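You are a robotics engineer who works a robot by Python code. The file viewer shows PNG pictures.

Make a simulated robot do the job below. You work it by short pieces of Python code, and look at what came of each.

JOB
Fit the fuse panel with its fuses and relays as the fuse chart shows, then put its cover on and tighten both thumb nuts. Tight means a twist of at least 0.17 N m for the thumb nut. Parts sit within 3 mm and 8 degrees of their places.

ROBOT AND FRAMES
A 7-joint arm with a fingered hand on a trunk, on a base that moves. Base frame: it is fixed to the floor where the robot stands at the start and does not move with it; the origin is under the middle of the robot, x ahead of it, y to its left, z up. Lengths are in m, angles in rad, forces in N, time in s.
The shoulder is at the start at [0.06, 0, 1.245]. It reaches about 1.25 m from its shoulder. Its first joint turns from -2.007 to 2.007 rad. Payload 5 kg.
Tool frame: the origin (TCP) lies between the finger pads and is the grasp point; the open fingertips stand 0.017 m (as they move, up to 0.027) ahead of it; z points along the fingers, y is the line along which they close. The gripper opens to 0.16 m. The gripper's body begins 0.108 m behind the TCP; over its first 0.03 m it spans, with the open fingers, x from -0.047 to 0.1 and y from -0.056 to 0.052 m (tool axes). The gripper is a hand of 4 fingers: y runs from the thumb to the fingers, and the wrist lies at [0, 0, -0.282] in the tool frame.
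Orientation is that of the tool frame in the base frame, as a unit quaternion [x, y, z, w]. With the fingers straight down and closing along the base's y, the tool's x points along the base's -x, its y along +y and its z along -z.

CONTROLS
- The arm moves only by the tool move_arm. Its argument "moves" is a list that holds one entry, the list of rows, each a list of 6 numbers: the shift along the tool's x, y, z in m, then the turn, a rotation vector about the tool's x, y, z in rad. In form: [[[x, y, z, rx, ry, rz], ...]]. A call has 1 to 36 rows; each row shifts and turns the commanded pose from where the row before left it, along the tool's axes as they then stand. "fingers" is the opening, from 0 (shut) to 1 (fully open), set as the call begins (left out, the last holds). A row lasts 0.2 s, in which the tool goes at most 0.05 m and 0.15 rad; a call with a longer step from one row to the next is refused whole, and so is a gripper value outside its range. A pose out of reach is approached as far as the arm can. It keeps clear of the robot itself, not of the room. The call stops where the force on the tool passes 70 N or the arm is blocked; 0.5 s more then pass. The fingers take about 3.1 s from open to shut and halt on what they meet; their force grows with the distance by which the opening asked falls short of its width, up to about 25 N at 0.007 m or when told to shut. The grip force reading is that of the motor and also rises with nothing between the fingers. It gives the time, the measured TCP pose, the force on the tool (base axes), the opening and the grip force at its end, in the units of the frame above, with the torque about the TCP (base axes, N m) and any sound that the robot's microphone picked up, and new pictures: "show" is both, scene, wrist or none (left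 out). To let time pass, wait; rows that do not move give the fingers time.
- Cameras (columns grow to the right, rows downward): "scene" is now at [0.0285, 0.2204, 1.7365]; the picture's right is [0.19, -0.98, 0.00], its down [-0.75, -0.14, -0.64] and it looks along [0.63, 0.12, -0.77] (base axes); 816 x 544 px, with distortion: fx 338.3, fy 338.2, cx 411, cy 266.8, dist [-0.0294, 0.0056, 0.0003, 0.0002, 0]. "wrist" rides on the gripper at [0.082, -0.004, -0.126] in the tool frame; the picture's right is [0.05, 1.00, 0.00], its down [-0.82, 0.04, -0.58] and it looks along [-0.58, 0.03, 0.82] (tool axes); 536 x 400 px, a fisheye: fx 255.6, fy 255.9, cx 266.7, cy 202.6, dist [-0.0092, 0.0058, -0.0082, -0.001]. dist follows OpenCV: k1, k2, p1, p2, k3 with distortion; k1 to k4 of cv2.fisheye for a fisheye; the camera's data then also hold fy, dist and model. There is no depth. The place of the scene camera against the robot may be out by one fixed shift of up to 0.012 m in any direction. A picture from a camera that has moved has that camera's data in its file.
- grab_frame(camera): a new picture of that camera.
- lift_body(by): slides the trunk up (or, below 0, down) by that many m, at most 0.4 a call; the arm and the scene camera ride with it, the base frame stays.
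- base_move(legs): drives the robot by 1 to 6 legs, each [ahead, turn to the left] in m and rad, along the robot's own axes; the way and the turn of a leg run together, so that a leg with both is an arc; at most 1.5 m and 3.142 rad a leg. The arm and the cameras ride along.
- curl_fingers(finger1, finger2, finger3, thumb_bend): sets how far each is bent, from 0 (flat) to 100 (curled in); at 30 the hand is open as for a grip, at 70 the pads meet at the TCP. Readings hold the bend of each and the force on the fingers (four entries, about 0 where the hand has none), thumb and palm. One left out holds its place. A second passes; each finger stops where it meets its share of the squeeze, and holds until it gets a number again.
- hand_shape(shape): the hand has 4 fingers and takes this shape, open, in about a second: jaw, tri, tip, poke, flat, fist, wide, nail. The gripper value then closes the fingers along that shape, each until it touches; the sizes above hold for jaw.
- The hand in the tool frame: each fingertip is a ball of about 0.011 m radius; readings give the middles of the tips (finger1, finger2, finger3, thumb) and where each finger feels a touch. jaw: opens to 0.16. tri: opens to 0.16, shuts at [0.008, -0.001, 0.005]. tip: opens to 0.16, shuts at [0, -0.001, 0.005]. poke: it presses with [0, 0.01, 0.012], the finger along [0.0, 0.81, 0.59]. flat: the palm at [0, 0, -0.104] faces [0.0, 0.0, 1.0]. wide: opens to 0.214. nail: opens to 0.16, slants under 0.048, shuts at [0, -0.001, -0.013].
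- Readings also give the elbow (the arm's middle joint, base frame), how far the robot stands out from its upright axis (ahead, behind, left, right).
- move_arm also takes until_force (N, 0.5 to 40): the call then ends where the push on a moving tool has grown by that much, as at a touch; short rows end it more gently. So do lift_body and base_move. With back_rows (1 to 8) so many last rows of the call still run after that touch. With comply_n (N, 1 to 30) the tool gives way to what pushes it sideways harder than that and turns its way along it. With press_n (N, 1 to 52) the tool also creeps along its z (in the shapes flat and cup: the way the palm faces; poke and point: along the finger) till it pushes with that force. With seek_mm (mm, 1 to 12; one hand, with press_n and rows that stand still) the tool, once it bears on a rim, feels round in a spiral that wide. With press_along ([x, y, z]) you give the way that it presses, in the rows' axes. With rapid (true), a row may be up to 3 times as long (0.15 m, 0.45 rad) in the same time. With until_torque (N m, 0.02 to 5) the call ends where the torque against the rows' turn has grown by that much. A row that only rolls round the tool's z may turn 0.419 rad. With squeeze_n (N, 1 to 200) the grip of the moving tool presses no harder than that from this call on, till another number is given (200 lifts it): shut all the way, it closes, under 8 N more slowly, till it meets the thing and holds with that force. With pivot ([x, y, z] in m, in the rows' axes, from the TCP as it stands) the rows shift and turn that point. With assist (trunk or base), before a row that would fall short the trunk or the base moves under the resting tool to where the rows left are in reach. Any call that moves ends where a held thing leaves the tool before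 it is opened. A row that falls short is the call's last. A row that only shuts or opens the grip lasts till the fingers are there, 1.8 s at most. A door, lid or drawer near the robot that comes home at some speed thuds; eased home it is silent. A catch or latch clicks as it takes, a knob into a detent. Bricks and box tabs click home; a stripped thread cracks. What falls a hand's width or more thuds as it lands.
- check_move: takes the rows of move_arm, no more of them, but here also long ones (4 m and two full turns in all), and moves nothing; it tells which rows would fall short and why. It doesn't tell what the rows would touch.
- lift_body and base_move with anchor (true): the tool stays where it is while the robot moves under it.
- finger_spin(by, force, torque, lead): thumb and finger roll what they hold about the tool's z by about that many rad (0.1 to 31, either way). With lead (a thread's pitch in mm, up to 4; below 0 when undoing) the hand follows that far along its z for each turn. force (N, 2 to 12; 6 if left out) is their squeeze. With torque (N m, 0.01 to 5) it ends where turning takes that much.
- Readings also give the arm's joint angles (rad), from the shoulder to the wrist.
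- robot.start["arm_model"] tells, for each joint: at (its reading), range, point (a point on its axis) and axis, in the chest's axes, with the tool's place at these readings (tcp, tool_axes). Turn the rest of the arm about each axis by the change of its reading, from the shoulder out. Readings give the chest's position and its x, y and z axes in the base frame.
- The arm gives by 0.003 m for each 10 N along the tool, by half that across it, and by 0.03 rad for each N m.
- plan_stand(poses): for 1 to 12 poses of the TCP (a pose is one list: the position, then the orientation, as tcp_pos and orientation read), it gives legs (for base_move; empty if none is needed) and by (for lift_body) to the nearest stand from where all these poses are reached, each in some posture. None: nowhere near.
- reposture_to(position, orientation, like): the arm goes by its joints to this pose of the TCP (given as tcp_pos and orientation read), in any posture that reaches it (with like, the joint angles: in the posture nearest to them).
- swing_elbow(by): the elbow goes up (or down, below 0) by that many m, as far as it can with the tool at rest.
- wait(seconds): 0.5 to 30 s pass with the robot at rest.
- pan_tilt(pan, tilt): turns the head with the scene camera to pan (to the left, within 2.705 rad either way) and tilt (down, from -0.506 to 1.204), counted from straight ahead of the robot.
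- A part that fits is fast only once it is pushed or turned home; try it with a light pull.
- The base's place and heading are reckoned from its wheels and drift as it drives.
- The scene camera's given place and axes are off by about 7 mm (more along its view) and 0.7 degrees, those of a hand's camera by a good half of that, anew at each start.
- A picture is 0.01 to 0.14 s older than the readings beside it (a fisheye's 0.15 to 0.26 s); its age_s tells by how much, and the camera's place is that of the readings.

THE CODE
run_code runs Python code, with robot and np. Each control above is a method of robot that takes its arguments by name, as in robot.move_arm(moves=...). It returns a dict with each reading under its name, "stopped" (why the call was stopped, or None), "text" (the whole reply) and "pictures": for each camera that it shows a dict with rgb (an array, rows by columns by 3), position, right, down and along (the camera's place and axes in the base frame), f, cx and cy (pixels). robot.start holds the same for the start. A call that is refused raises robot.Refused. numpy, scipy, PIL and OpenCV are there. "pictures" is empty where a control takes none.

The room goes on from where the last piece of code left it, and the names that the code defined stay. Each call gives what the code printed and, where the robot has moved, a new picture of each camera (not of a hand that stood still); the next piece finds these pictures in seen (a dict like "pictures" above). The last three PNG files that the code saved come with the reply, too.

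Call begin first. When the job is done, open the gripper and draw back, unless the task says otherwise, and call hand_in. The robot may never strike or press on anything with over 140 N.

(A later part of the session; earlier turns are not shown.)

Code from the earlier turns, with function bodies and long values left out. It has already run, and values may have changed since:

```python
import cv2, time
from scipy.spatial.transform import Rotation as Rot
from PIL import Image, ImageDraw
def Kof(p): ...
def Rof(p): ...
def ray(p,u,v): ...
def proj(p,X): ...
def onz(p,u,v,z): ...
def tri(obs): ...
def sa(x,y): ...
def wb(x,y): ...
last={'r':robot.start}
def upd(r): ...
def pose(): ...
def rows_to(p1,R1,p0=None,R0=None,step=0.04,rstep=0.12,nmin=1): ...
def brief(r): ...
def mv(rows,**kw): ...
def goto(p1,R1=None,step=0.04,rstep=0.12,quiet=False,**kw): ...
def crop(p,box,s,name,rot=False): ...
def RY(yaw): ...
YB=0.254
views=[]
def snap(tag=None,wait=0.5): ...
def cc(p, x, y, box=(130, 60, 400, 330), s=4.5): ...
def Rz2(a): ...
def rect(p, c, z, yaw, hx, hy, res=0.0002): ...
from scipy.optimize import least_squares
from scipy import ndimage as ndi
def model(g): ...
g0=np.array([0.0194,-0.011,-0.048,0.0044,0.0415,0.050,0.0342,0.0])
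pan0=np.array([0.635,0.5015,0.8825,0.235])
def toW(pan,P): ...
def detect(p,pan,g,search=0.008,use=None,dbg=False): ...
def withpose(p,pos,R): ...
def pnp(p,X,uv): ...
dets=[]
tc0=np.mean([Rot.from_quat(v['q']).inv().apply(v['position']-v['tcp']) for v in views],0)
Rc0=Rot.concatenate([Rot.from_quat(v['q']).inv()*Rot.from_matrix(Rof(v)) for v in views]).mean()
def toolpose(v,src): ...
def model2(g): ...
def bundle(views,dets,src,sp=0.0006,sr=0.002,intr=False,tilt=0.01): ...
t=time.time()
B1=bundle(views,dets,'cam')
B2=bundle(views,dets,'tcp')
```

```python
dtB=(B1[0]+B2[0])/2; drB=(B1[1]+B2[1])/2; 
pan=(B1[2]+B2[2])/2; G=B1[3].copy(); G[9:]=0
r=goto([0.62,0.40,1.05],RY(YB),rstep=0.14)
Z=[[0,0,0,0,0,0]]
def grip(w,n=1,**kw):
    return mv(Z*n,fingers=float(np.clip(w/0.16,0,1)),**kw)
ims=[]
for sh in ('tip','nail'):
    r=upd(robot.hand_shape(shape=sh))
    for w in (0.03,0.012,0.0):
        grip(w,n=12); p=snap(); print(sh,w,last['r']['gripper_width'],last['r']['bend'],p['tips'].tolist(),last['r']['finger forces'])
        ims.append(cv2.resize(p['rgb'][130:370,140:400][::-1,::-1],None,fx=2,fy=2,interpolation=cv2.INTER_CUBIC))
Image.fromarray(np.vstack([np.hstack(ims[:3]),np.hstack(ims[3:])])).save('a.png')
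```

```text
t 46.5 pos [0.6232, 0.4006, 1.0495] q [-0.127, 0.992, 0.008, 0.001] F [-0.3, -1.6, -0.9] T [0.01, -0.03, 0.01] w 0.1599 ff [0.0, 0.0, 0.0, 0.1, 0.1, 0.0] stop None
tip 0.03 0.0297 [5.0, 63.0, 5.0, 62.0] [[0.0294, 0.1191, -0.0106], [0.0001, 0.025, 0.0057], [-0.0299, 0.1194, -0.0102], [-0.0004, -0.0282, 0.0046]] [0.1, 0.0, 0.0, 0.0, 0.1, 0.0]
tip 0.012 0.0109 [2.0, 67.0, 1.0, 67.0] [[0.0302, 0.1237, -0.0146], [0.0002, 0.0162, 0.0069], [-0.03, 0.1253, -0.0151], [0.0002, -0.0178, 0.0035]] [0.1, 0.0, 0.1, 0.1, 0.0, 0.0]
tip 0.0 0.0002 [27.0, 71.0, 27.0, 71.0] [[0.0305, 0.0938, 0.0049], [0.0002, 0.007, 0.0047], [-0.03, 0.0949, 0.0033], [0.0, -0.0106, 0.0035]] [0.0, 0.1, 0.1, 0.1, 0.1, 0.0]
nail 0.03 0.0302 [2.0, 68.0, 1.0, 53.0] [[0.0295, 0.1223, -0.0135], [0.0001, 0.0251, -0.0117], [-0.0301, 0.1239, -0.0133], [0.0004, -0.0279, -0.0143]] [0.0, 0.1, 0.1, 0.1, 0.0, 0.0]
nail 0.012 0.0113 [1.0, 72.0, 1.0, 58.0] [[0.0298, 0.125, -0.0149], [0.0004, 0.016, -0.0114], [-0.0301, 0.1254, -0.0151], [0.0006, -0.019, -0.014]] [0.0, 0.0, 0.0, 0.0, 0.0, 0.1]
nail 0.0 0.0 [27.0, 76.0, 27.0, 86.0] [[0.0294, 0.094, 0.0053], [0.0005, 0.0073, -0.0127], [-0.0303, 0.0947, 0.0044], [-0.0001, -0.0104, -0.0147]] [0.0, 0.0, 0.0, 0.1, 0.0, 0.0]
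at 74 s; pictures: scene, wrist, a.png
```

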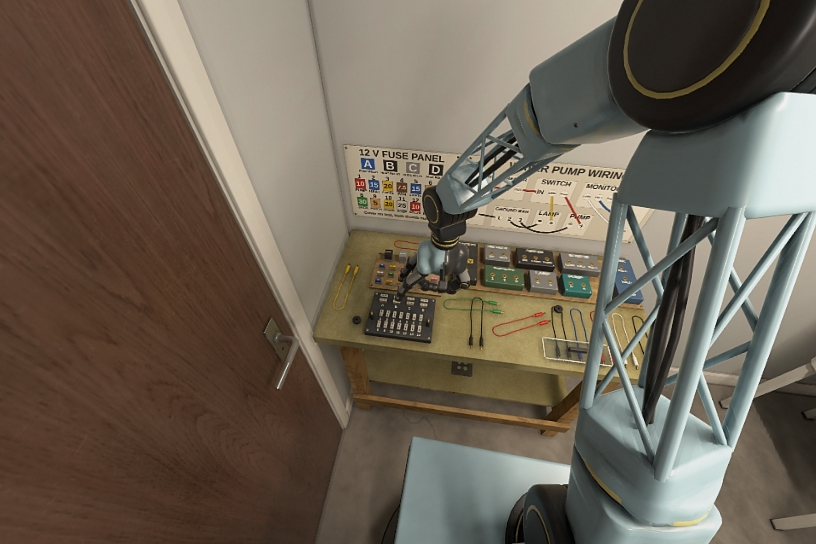

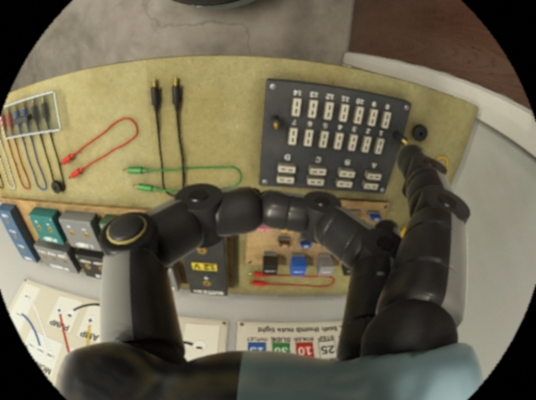

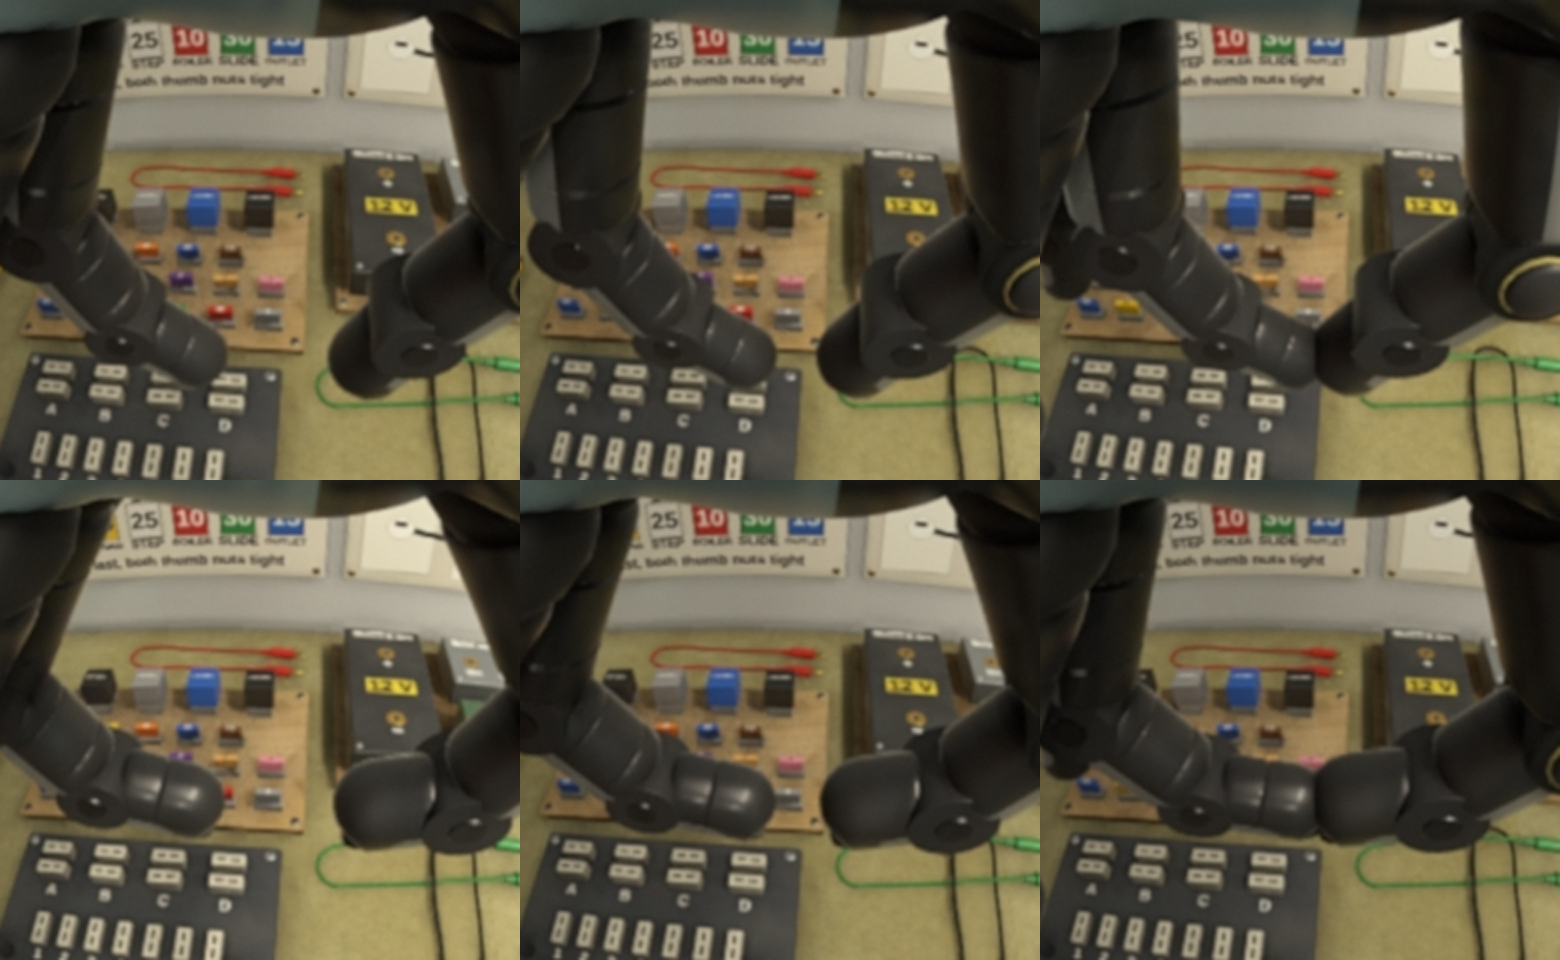

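```python
J_work=last['r']['joint angles']; print(J_work)
S=seen['scene'];C=np.array(S['position']);print(C,S['along'])
h=0.396
def sidepose(t,d,roll):
    vd=np.array([np.cos(h)*np.cos(t),np.sin(h)*np.cos(t),-np.sin(t)])
    left=np.array([-np.sin(h),np.cos(h),0]);dn=np.cross(left,vd)
    x=-vd; z=np.cos(roll)*dn+np.sin(roll)*left; y=np.cross(z,x)
    return C+d*vd,Rot.from_matrix(np.c_[x,y,z])
for t_,roll in [(0.5,0),(0.5,0.8),(0.5,1.57),(0.7,1.57),(0.7,1.2)]:
    P_,R_=sidepose(t_,0.25,roll)
    rows=rows_to(P_,R_,step=0.05,rstep=0.15)
    print(t_,roll,P_,len(rows),robot.check_move(moves=[rows])['text'][:400])
```

```text
[-0.161, 0.424, 0.328, 2.136, -0.218, 0.606, -0.986]
[0.1211 0.2873 1.7367] [ 0.5941  0.2443 -0.7664]
0.5 0 [0.3235 0.3719 1.6168] 13 would fall short: row 13 (row 13: joint 6 at its end (1 is at the shoulder); short by 0.022 m and 0.017 rad; the last pose is in reach with the trunk moved by 0.05 m; with assist the robot looks for a place from which the rows are in reach)
fingertips at the last pose, as now bent (base frame): [[0.262, 0.453, 1.626], [0.327, 0.385, 1.628], [0.31, 0.474, 1.598], [0.334, 0.37, 1.63]]
0.5 0.8 [0.3235 0.3719 1.6168] 13 every row is in reach
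fingertips at the last pose, as now bent (base frame): [[0.302, 0.442, 1.687], [0.332, 0.375, 1.629], [0.351, 0.462, 1.659], [0.332, 0.361, 1.62]]
0.5 1.57 [0.3235 0.3719 1.6168] 13 every row is in reach
fingertips at the last pose, as now bent (base frame): [[0.34, 0.389, 1.713], [0.332, 0.366, 1.623], [0.389, 0.408, 1.685], [0.325, 0.361, 1.608]]
0.7 1.57 [0.2975 0.3611 1.5756] 13 every row is in reach
fingertips at the last pose, as now bent (base frame): [[0.331, 0.386, 1.667], [0.307, 0.356, 1.581], [0.374, 0.402, 1.629], [0.298, 0.35, 1.568]]
0.7 1.2 [0.2975 0.3611 1.5756] 13 every row is in reach
fingertips at the last pose, as now bent (base frame): [[0.313, 0.415, 1.66], [0.308, 0.36, 1.584], [0.356, 0.432, 1.622], [0.302, 0.349, 1.573]]
at 74 s; pictures: scene, wrist
```

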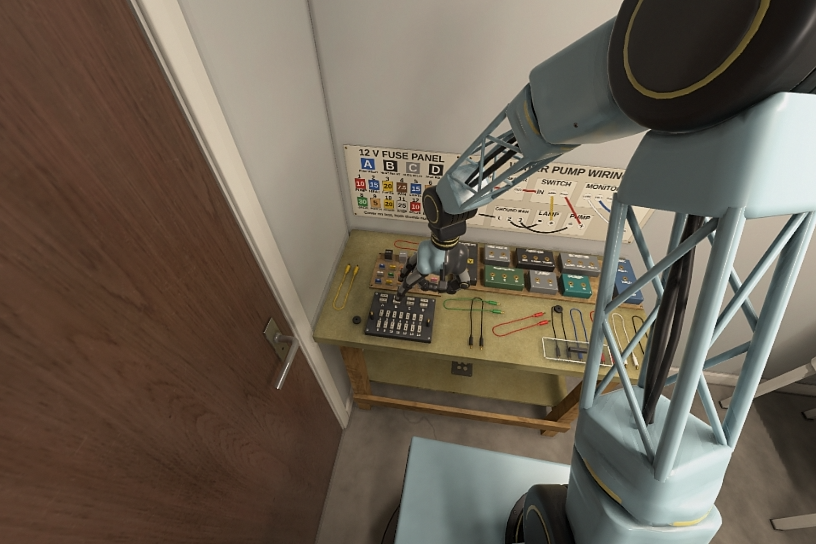

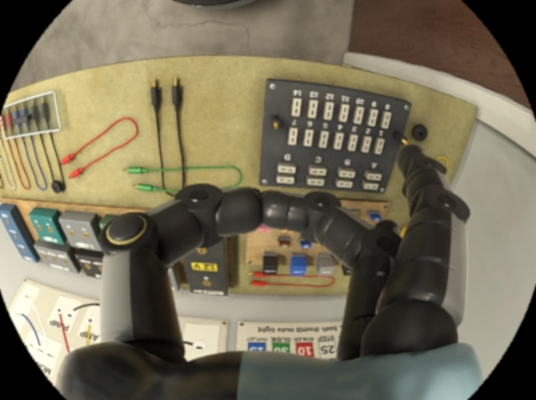

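```python
P_,R_=sidepose(0.42,0.22,1.1)
rows=rows_to(P_,R_,step=0.04,rstep=0.12)
c=robot.check_move(moves=[rows])['text'];print(c[:200])
prof={}
if c.startswith('every'):
    r=mv(rows);brief(r);print(r['elbow'],r['joint angles'])
    r=upd(robot.pan_tilt(pan=0.188,tilt=0.45))
    def side(p,res=0.0001,yr=(-0.07,0.07),zr=(-0.04,0.025),x=0.0):
        t,R=pose()
        Y,Zz=np.meshgrid(np.arange(yr[1],yr[0],-res),np.arange(zr[0],zr[1],res))
        uv=proj(p,t+R.apply(np.c_[np.full(Y.size,x),Y.ravel(),Zz.ravel()])).astype(np.float32)
        return cv2.remap(p['rgb'],uv[:,0].reshape(Y.shape),uv[:,1].reshape(Y.shape),cv2.INTER_CUBIC)
    grip(0.019,n=8);upd(robot.wait(seconds=0.5))
    p=robot.grab_frame(camera='scene')['pictures']['scene']
    Image.fromarray(side(p)).save('a.png');print(last['r']['fingertips'])
```

```text
every row is in reach
fingertips at the last pose, as now bent (base frame): [[0.294, 0.416, 1.733], [0.315, 0.364, 1.658], [0.346, 0.437, 1.71], [0.313, 0.353, 1.645]]
t 80.3 pos [0.308, 0.3709, 1.6458] q [-0.055, 0.841, 0.464, -0.272] F [0.3, 0.7, -0.5] T [0.0, 0.02, 0.02] w 0.0 ff [0.0, 0.0, 0.0, 0.1, 0.0, 0.0] stop None
[0.3629, -0.2557, 1.5779] [1.37, 0.911, 2.552, 2.021, 0.307, 1.061, -0.367]
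[[0.029, 0.1236, -0.0145], [0.0, 0.0197, -0.0114], [-0.03, 0.1247, -0.0152], [0.0008, -0.0219, -0.0134]]
at 85 s; pictures: scene, wrist, a.png
```

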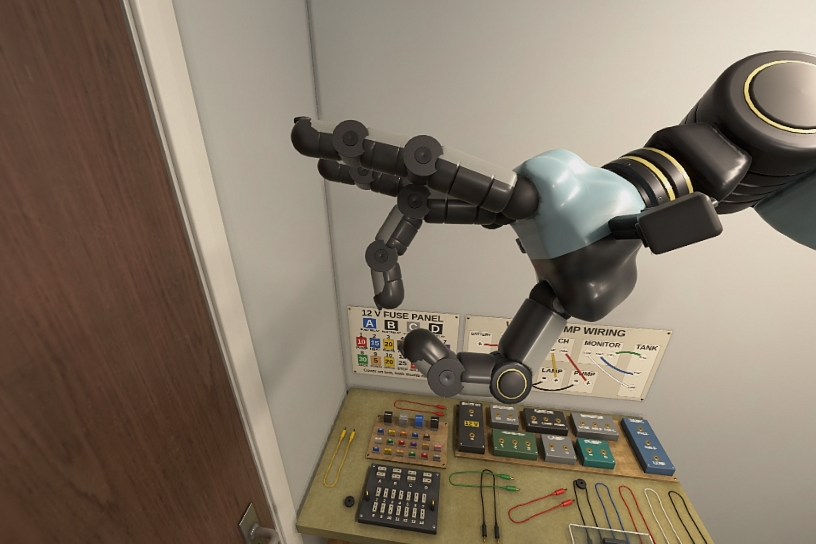

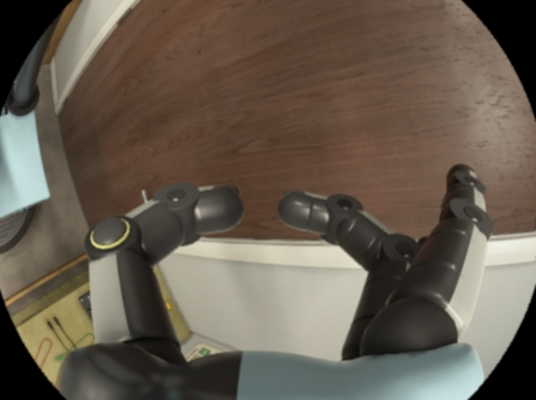

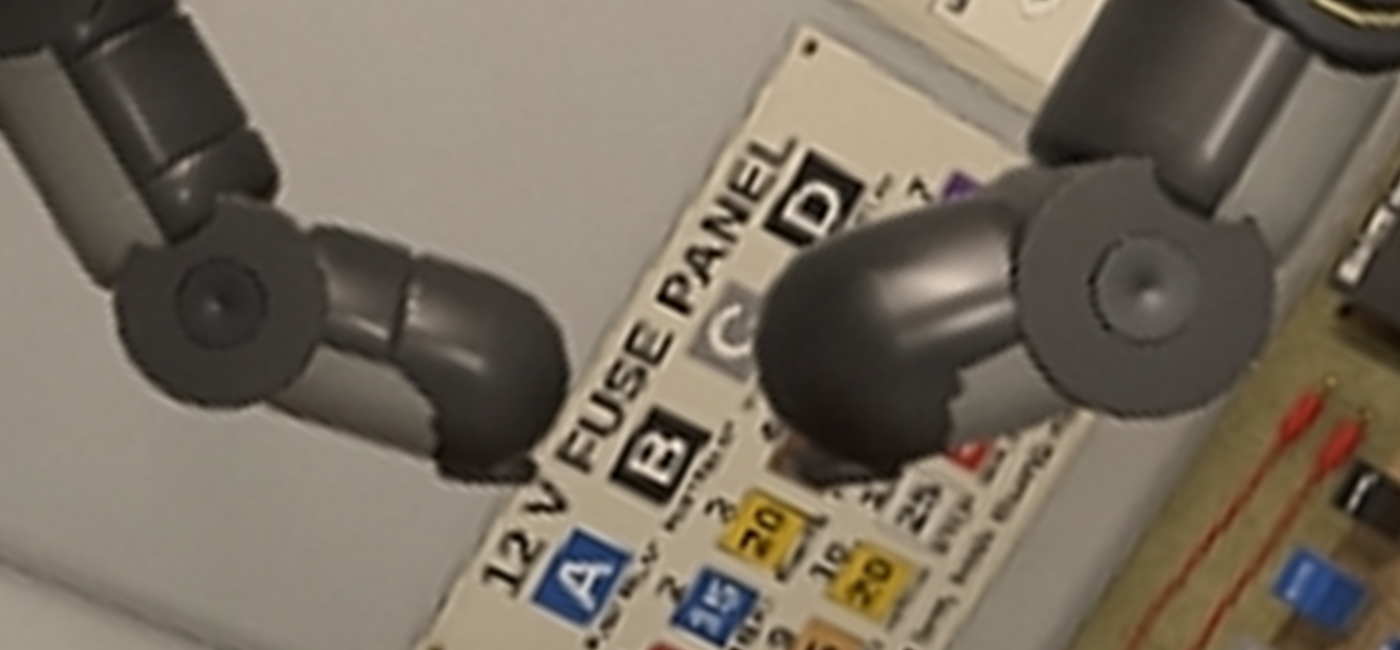

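```python
t_,R_=pose()
r=goto(t_+np.array([0.0,0,0.05]),R_)
def sp():
    upd(robot.wait(seconds=0.5)); return robot.grab_frame(camera='scene')['pictures']['scene']
ims=[]
ims.append(side(sp(),zr=(-0.03,0.025)));print(last['r']['fingertips'])
upd(robot.hand_shape(shape='tip'));grip(0.019,n=14);ims.append(side(sp(),zr=(-0.03,0.025)));print(last['r']['fingertips'])
Image.fromarray(np.vstack(ims)).save('a.png')
upd(robot.hand_shape(shape='nail'));grip(0.019,n=14)
t_,R_=pose()
R2=R_*Rot.from_rotvec([0,0.7,0]);rows=rows_to(t_,R2)
c=robot.check_move(moves=[rows])['text'];print(c[:200])
if c.startswith('every'):
    r=mv(rows);brief(r);p=sp();t,R=pose()
    Y,X=np.meshgrid(np.arange(0.07,-0.07,-0.0001),np.arange(0.03,-0.03,-0.0001))
    uv=proj(p,t+R.apply(np.c_[X.ravel(),Y.ravel(),np.full(Y.size,-0.001)])).astype(np.float32)
    im=cv2.remap(p['rgb'],uv[:,0].reshape(Y.shape),uv[:,1].reshape(Y.shape),cv2.INTER_CUBIC)
    Image.fromarray((255*(im/255.)**0.55).astype(np.uint8)).save('b.png')
```

```text
t 86.0 pos [0.3076, 0.3716, 1.6803] q [-0.055, 0.838, 0.467, -0.276] F [-0.7, -0.6, -1.1] T [-0.02, 0.01, -0.01] w 0.0184 ff [0.0, 0.0, 0.1, 0.0, 0.1, 0.1] stop None
[[0.029, 0.1236, -0.0145], [0.0, 0.0197, -0.0114], [-0.03, 0.1247, -0.0152], [0.0008, -0.0219, -0.0134]]
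[[0.0297, 0.1251, -0.0152], [0.0, 0.0181, 0.0064], [-0.0296, 0.1231, -0.0126], [-0.0002, -0.022, 0.004]]
every row is in reach
fingertips at the last pose, as now bent (base frame): [[0.332, 0.413, 1.799], [0.323, 0.378, 1.697], [0.35, 0.458, 1.763], [0.318, 0.354, 1.663]]
t 102.5 pos [0.3078, 0.3716, 1.6802] q [-0.211, 0.695, 0.417, -0.546] F [-0.6, 0.2, -0.4] T [0.01, -0.02, 0.01] w 0.0188 ff [0.1, 0.0, 0.0, 0.1, 0.0, 0.1] stop None
at 103 s; pictures: scene, wrist, a.png, b.png
```

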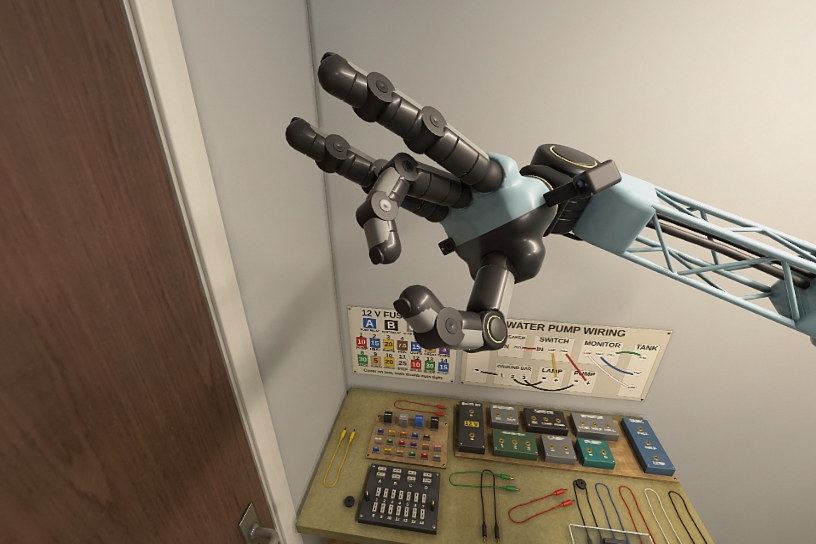

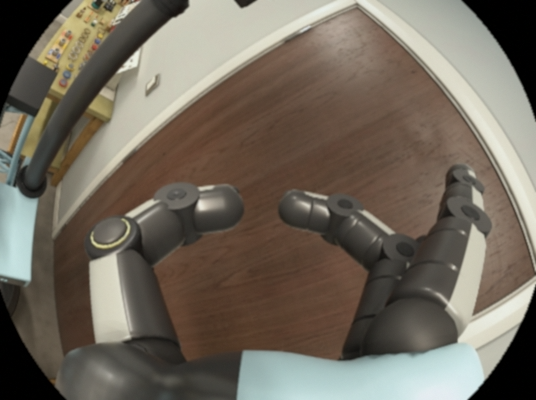

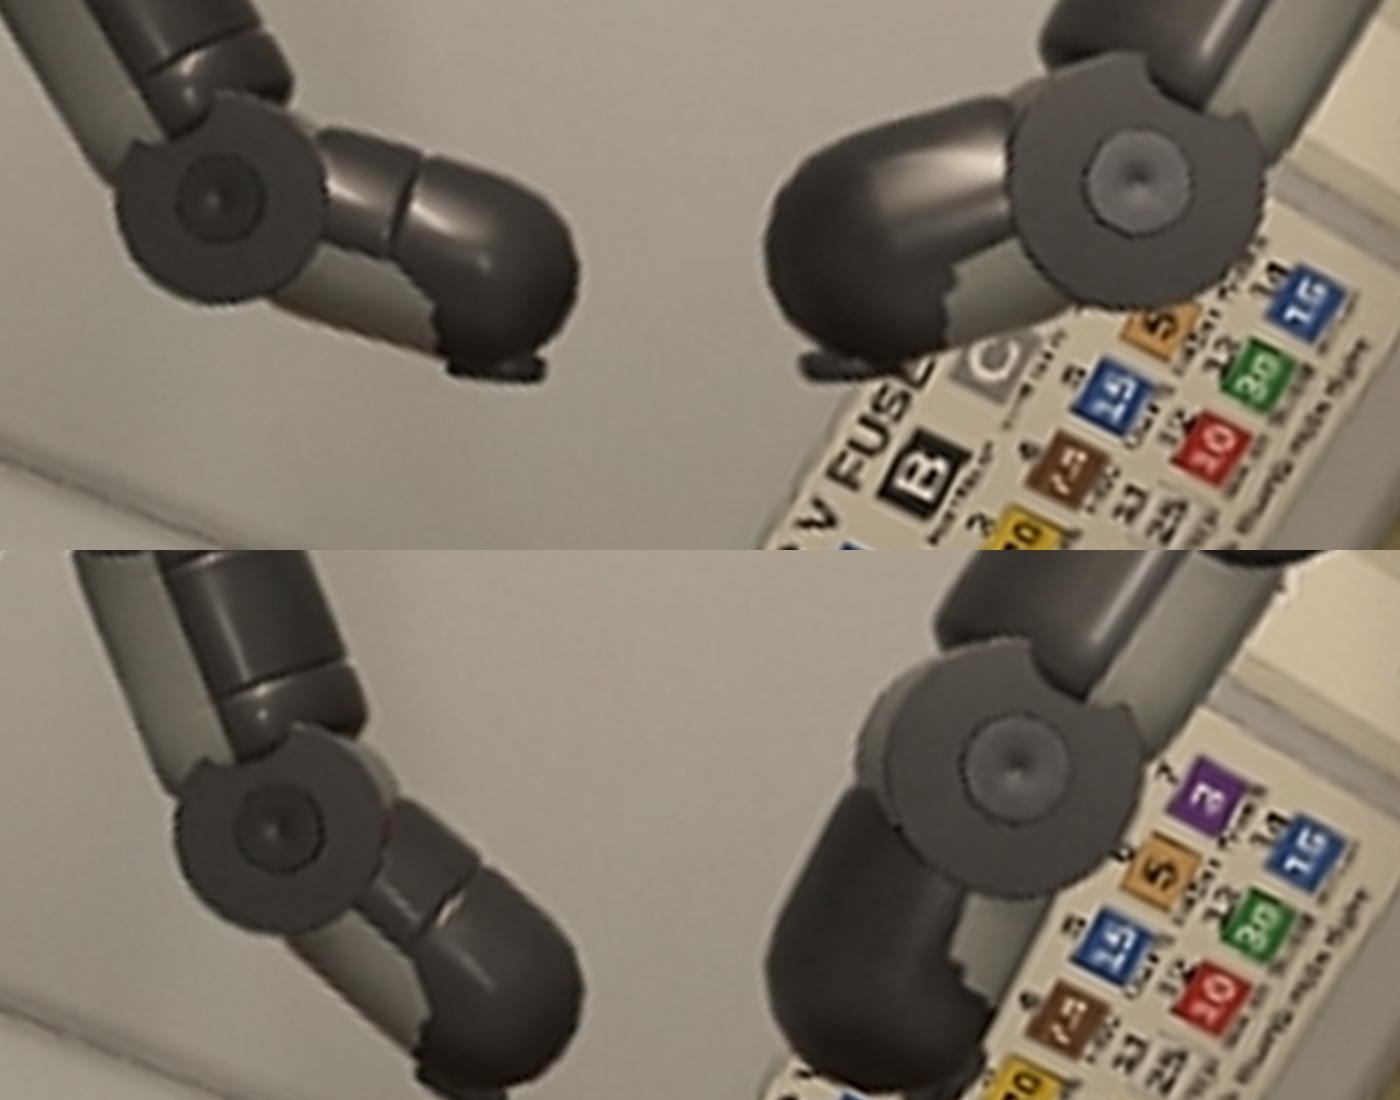

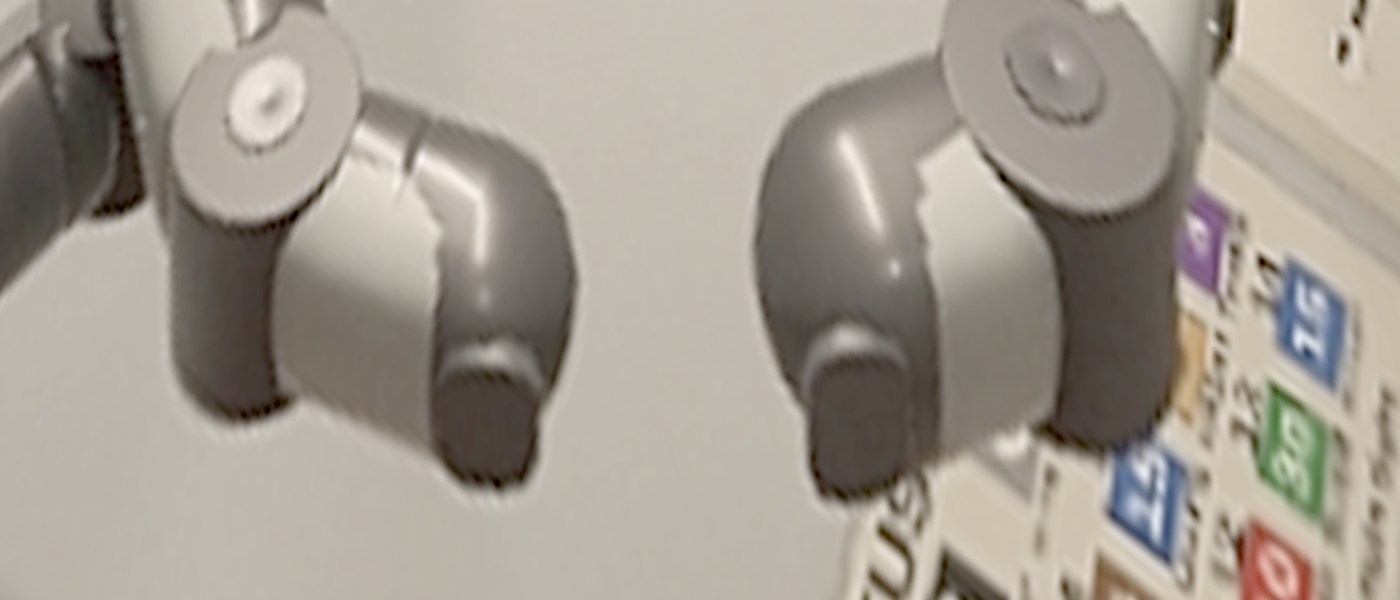

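```python
r=goto([0.55,0.36,1.15],RY(YB));print(r['joint angles'],r['elbow'])
upd(robot.pan_tilt(pan=0.1,tilt=0.95))
tcB=tc0+dtB; RcB=Rot.from_rotvec(drB)*Rc0
def camof(p,t,R): return withpose(p,t+R.apply(tcB),(R*RcB).as_matrix())
def toolof(q):
    R=Rot.from_matrix(Rof(q))*RcB.inv(); return q['position']-R.apply(tcB),R
def meanpose(p):
    t1,R1=toolpose(p,'tcp');t2,R2=toolpose(p,'cam')
    return (t1+t2)/2,Rot.concatenate([R1,R2]).mean()
PM,AX=model2(G); PW=toW(pan,PM)
def refine(p,X,uv,t,R,sp=0.0006,sr=0.0012,spx=0.12):
    def f(x):
        q=camof(p,t+x[:3],Rot.from_rotvec(x[3:])*R)
        return np.r_[(proj(q,X)-uv).ravel()/spx,x[:3]/sp,x[3:]/sr]
    s=least_squares(f,np.zeros(6),loss='soft_l1',f_scale=2,x_scale=0.001)
    return t+s.x[:3],Rot.from_rotvec(s.x[3:])*R,s.x,np.median(np.abs(s.fun[:-6]))*spx
cviews=[]
for v,d in zip(views,dets):
    t,R=meanpose(v); t2,R2,x,e=refine(v,PW[d[:,0].astype(int)],d[:,1:],t,R); cviews.append(camof(v,t2,R2)); print(x*1000,round(e,3))
YP=pan[3]
ims=[rect(cviews[i],(0.795,0.54),0.877,YP,0.075,0.115,0.0003) for i in (1,6,12,13)]
Image.fromarray(np.vstack([np.hstack(ims[:2]),np.hstack(ims[2:])])).save('a.png')
```

```text
t 106.5 pos [0.5482, 0.3601, 1.1489] q [-0.123, 0.992, 0.0, -0.003] F [-0.4, -0.3, 0.2] T [0.02, -0.01, -0.01] w 0.0184 ff [0.0, 0.0, 0.0, 0.0, 0.0, 0.0] stop None
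[0.74, 0.51, 1.459, 2.26, -0.644, 0.932, -0.492] [0.4322, -0.013, 1.6799]
[-0.34   -0.3168 -1.1144 -0.0453  0.313   1.2405] 0.067
[-0.0694  0.6716  0.7123 -0.1132  0.1295  1.6853] 0.036
[ 0.1916 -0.4149 -0.232   0.6561 -0.4157  0.1981] 0.056
[-0.2738 -0.1083  0.71    0.3529 -1.7163 -1.147 ] 0.043
[ 0.0819 -0.404  -0.9609  0.4104 -1.1935 -0.7246] 0.065
[ 0.2107  0.1777  0.0392  1.0676 -0.2656 -1.2416] 0.065
[-0.8378 -0.2055  0.5689 -0.0802  0.177   0.4505] 0.036
[ 0.1093 -0.2279  0.0031  0.1284  0.0762 -0.9351] 0.06
[0.3138 0.7865 0.0124 0.7172 0.2679 0.4176] 0.055
[-0.1684  0.2806  0.1221  0.1945 -0.4188  0.5615] 0.075
[-0.0806 -0.0774 -0.2747 -0.0996  0.4873  0.9228] 0.051
[ 0.0625 -0.8878  0.02   -1.2596  0.0445 -2.2142] 0.052
[-0.0462 -0.1839  0.1919  1.1639 -0.5451  0.132 ] 0.05
[ 0.4104  0.4715 -0.2387  1.4987 -0.0174  1.4173] 0.029
at 108 s; pictures: scene, wrist, a.png
```

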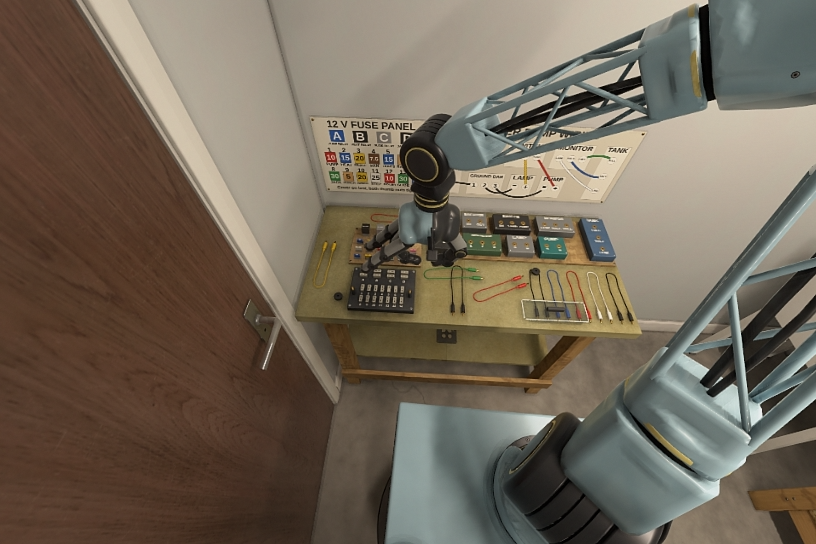

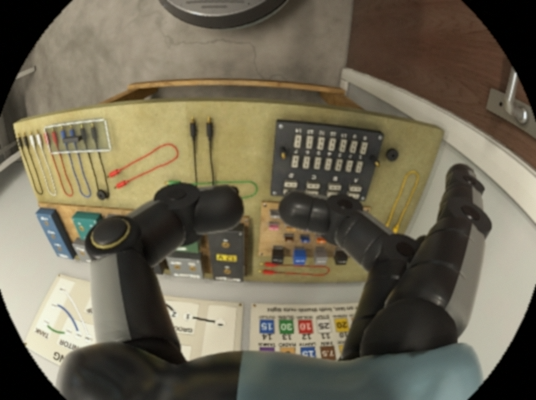

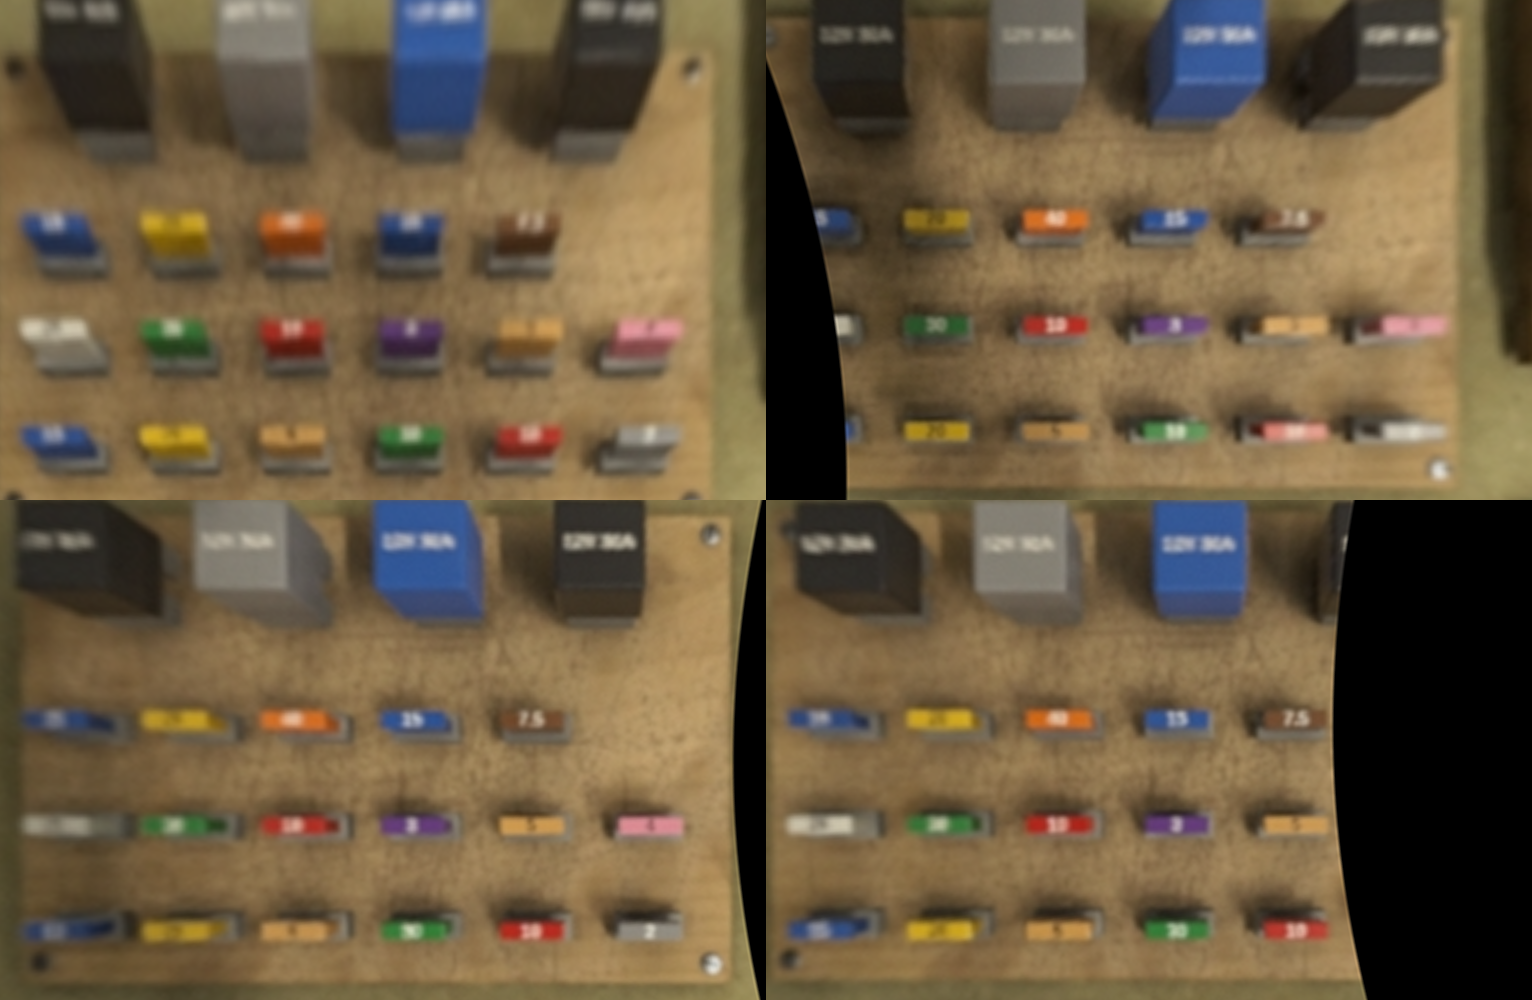

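```python
def unrect(c,z,yaw,hx,hy,res,col,row):
    P=Rz2(yaw)@np.array([hx-(row+.5)*res,hy-(col+.5)*res])+np.array(c[:2]); return np.r_[P,z]
tray={(0,0):'blue',(0,1):'yellow',(0,2):'orange',(0,3):'blue',(0,4):'brown',(1,0):'white',(1,1):'green',(1,2):'red',(1,3):'violet',(1,4):'tan',(1,5):'pink',(2,0):'blue',(2,1):'yellow',(2,2):'tan',(2,3):'green',(2,4):'red',(2,5):'grey'}
def label_c(q,X,hx=0.004,hy=0.007):
    for it in range(2):
        im=rect(q,X,X[2],YP,hx,hy,0.0001).astype(float).min(2)
        w=np.maximum(im-(0.6*im.max()+0.4*np.median(im)),0); m=ndi.center_of_mass(w)
        X=unrect(X,X[2],YP,hx,hy,0.0001,m[1],m[0])
    return proj(q,X)[0]
TP={}
for (i,j),c in tray.items():
    if c not in('blue','orange','brown','green','red','violet'): continue
    X=unrect((0.795,0.54),0.877,YP,0.075,0.115,0.0003,54+119.5*j,220+105.5*i)
    obs=[]
    for k in (1,2,6,7,12,13):
        uv=proj(cviews[k],X)[0]
        if 15<uv[1]<330 and 150<uv[0]<370: obs.append((cviews[k],*label_c(cviews[k],X)))
    TP[i,j],e=tri(obs); print(i,j,c,TP[i,j],e)
def toP(X):
    X=np.atleast_2d(X); return np.c_[(X[:,:2]-pan[:2])@Rz2(pan[3]),X[:,2]-pan[2]]
A=[];b=[]
for (i,j),X in TP.items(): A.append([1,i,j]);b.append(toP(X)[0])
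A=np.array(A,float);b=np.array(b);co=np.linalg.lstsq(A,b,rcond=None)[0];print(co*1000);print((A@co-b)*1000)
```

```text
0 0 blue [0.7811 0.6388 0.8757] [0.0004, 0.0003, 0.0003, 0.0001]
0 2 orange [0.7978 0.5693 0.8758] [0.0001, 0.0, 0.0003, 0.0002, 0.0002]
0 3 blue [0.8067 0.5339 0.8758] [0.0002, 0.0002, 0.0002, 0.0004, 0.0005]
0 4 brown [0.8152 0.4979 0.8762] [0.0008, 0.0005, 0.0005, 0.0001]
1 1 green [0.7581 0.5965 0.8756] [0.0002, 0.0002, 0.0003, 0.0003, 0.0001]
1 2 red [0.7665 0.5613 0.8761] [0.0002, 0.0001, 0.0, 0.0001, 0.0005, 0.0006]
1 3 violet [0.7752 0.5265 0.876 ] [0.0002, 0.0001, 0.0002, 0.0002, 0.0002, 0.0001]
2 0 blue [0.7183 0.6233 0.8767] [0.0002, 0.0002, 0.0002, 0.0002]
2 3 green [0.7441 0.5189 0.876 ] [0.0001, 0.0002, 0.0002, 0.0001, 0.0005, 0.0001]
2 4 red [0.7526 0.4837 0.8759] [0.0001, 0.0003, 0.0, 0.0001, 0.0001, 0.0002]
[[176.6364  94.6875   0.6579]
 [-32.1951   0.1388   0.1344]
 [ -0.0353 -36.064   -0.0281]]
[[-0.1699  0.1153  0.167 ]
 [ 0.0558 -0.488   0.045 ]
 [-0.115  -0.1116 -0.0087]
 [ 0.1147  0.8048 -0.3562]
 [-0.005  -0.226   0.4588]
 [ 0.2106 -0.1146 -0.1311]
 [ 0.0231 -0.3004 -0.0218]
 [ 0.0967  0.4949 -0.4962]
 [-0.1333 -0.1454  0.1431]
 [-0.0778 -0.0289  0.2002]]
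at 108 s; pictures: none, as the robot has not moved
```

```python
for w in (0.008,0.005,0.002):
    r=grip(w,n=5); print(w,r['gripper_width'],r['bend'],r['fingertips'])
r=grip(0.0,n=8,squeeze_n=8); print(w,r['gripper_width'],r['bend'],r['fingertips'],r['finger forces'])
r=grip(0.017,n=8,squeeze_n=200); print(r['gripper_width'],r['bend'],r['fingertips'])
def PWm(x,y,z): return toW(pan,np.array([x,y,z])/1000.)[0]
def Pmm(X): return toP(X)[0]*1000
r=goto(PWm(-11,0,100),RY(YP)); r=goto(PWm(-11,0,15),RY(YP),step=0.02)
def locate(p,use=None,verbose=True):
    t,R=meanpose(p); q=camof(p,t,R)
    d,off=detect(q,pan,G[:8],search=0.002,use=use)
    t2,R2,x,e=refine(p,PW[d[:,0].astype(int)],d[:,1:],t,R)
    if verbose: print('n',len(d),'corr',x*1000,'px',round(e,3),'tcp(panel)',Pmm(t2))
    return t2,R2
p=snap(); t,R=locate(p,use=np.arange(44)<28); print((R*RY(YP).inv()).as_rotvec())
crop(p,(150,60,390,300),5,'a.png',True)
```

```text
0.008 0.0078 [2.0, 73.0, 1.0, 59.0] [[0.0306, 0.1255, -0.0147], [-0.0005, 0.0145, -0.0117], [-0.0304, 0.1246, -0.0149], [0.0007, -0.0174, -0.014]]
0.005 0.0051 [1.0, 73.0, 2.0, 86.0] [[0.0307, 0.1237, -0.0133], [0.0002, 0.0128, -0.0115], [-0.03, 0.1246, -0.0141], [0.0002, -0.0153, -0.0138]]
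0.002 0.0004 [16.0, 76.0, 21.0, 86.0] [[0.0296, 0.108, -0.001], [0.0001, 0.0075, -0.0131], [-0.0301, 0.1018, 0.0012], [0.0003, -0.0103, -0.0147]]
0.002 0.0004 [18.0, 75.0, 27.0, 86.0] [[0.0294, 0.1037, 0.0009], [0.0002, 0.008, -0.0125], [-0.03, 0.0942, 0.0046], [0.0003, -0.0109, -0.0152]] [0.0, 0.1, 0.0, 0.1, 0.1, 0.0]
0.0164 [3.0, 71.0, 2.0, 56.0] [[0.0297, 0.1218, -0.0121], [-0.0001, 0.0189, -0.0113], [-0.0305, 0.124, -0.014], [-0.0003, -0.021, -0.0135]]
t 118.5 pos [0.6213, 0.5003, 0.9727] q [-0.12, 0.993, 0.0, -0.002] F [-0.6, -0.3, -0.4] T [-0.02, -0.02, 0.01] w 0.0164 ff [0.0, 0.0, 0.0, 0.1, 0.0, 0.0] stop None
t 120.0 pos [0.6211, 0.5047, 0.8928] q [-0.12, 0.993, -0.001, -0.001] F [0.4, -0.8, 0.5] T [0.0, 0.06, 0.01] w 0.0164 ff [0.0, 0.1, 0.1, 0.1, 0.0, 0.1] stop None
n 8 corr [-0.0107 -0.1711 -0.1758 -0.2574 -0.5481  0.4925] px 0.03 tcp(panel) [-11.623    2.8197  16.8804]
[-0.0011 -0.0024  0.0016]
at 121 s; pictures: scene, wrist, a.png
```

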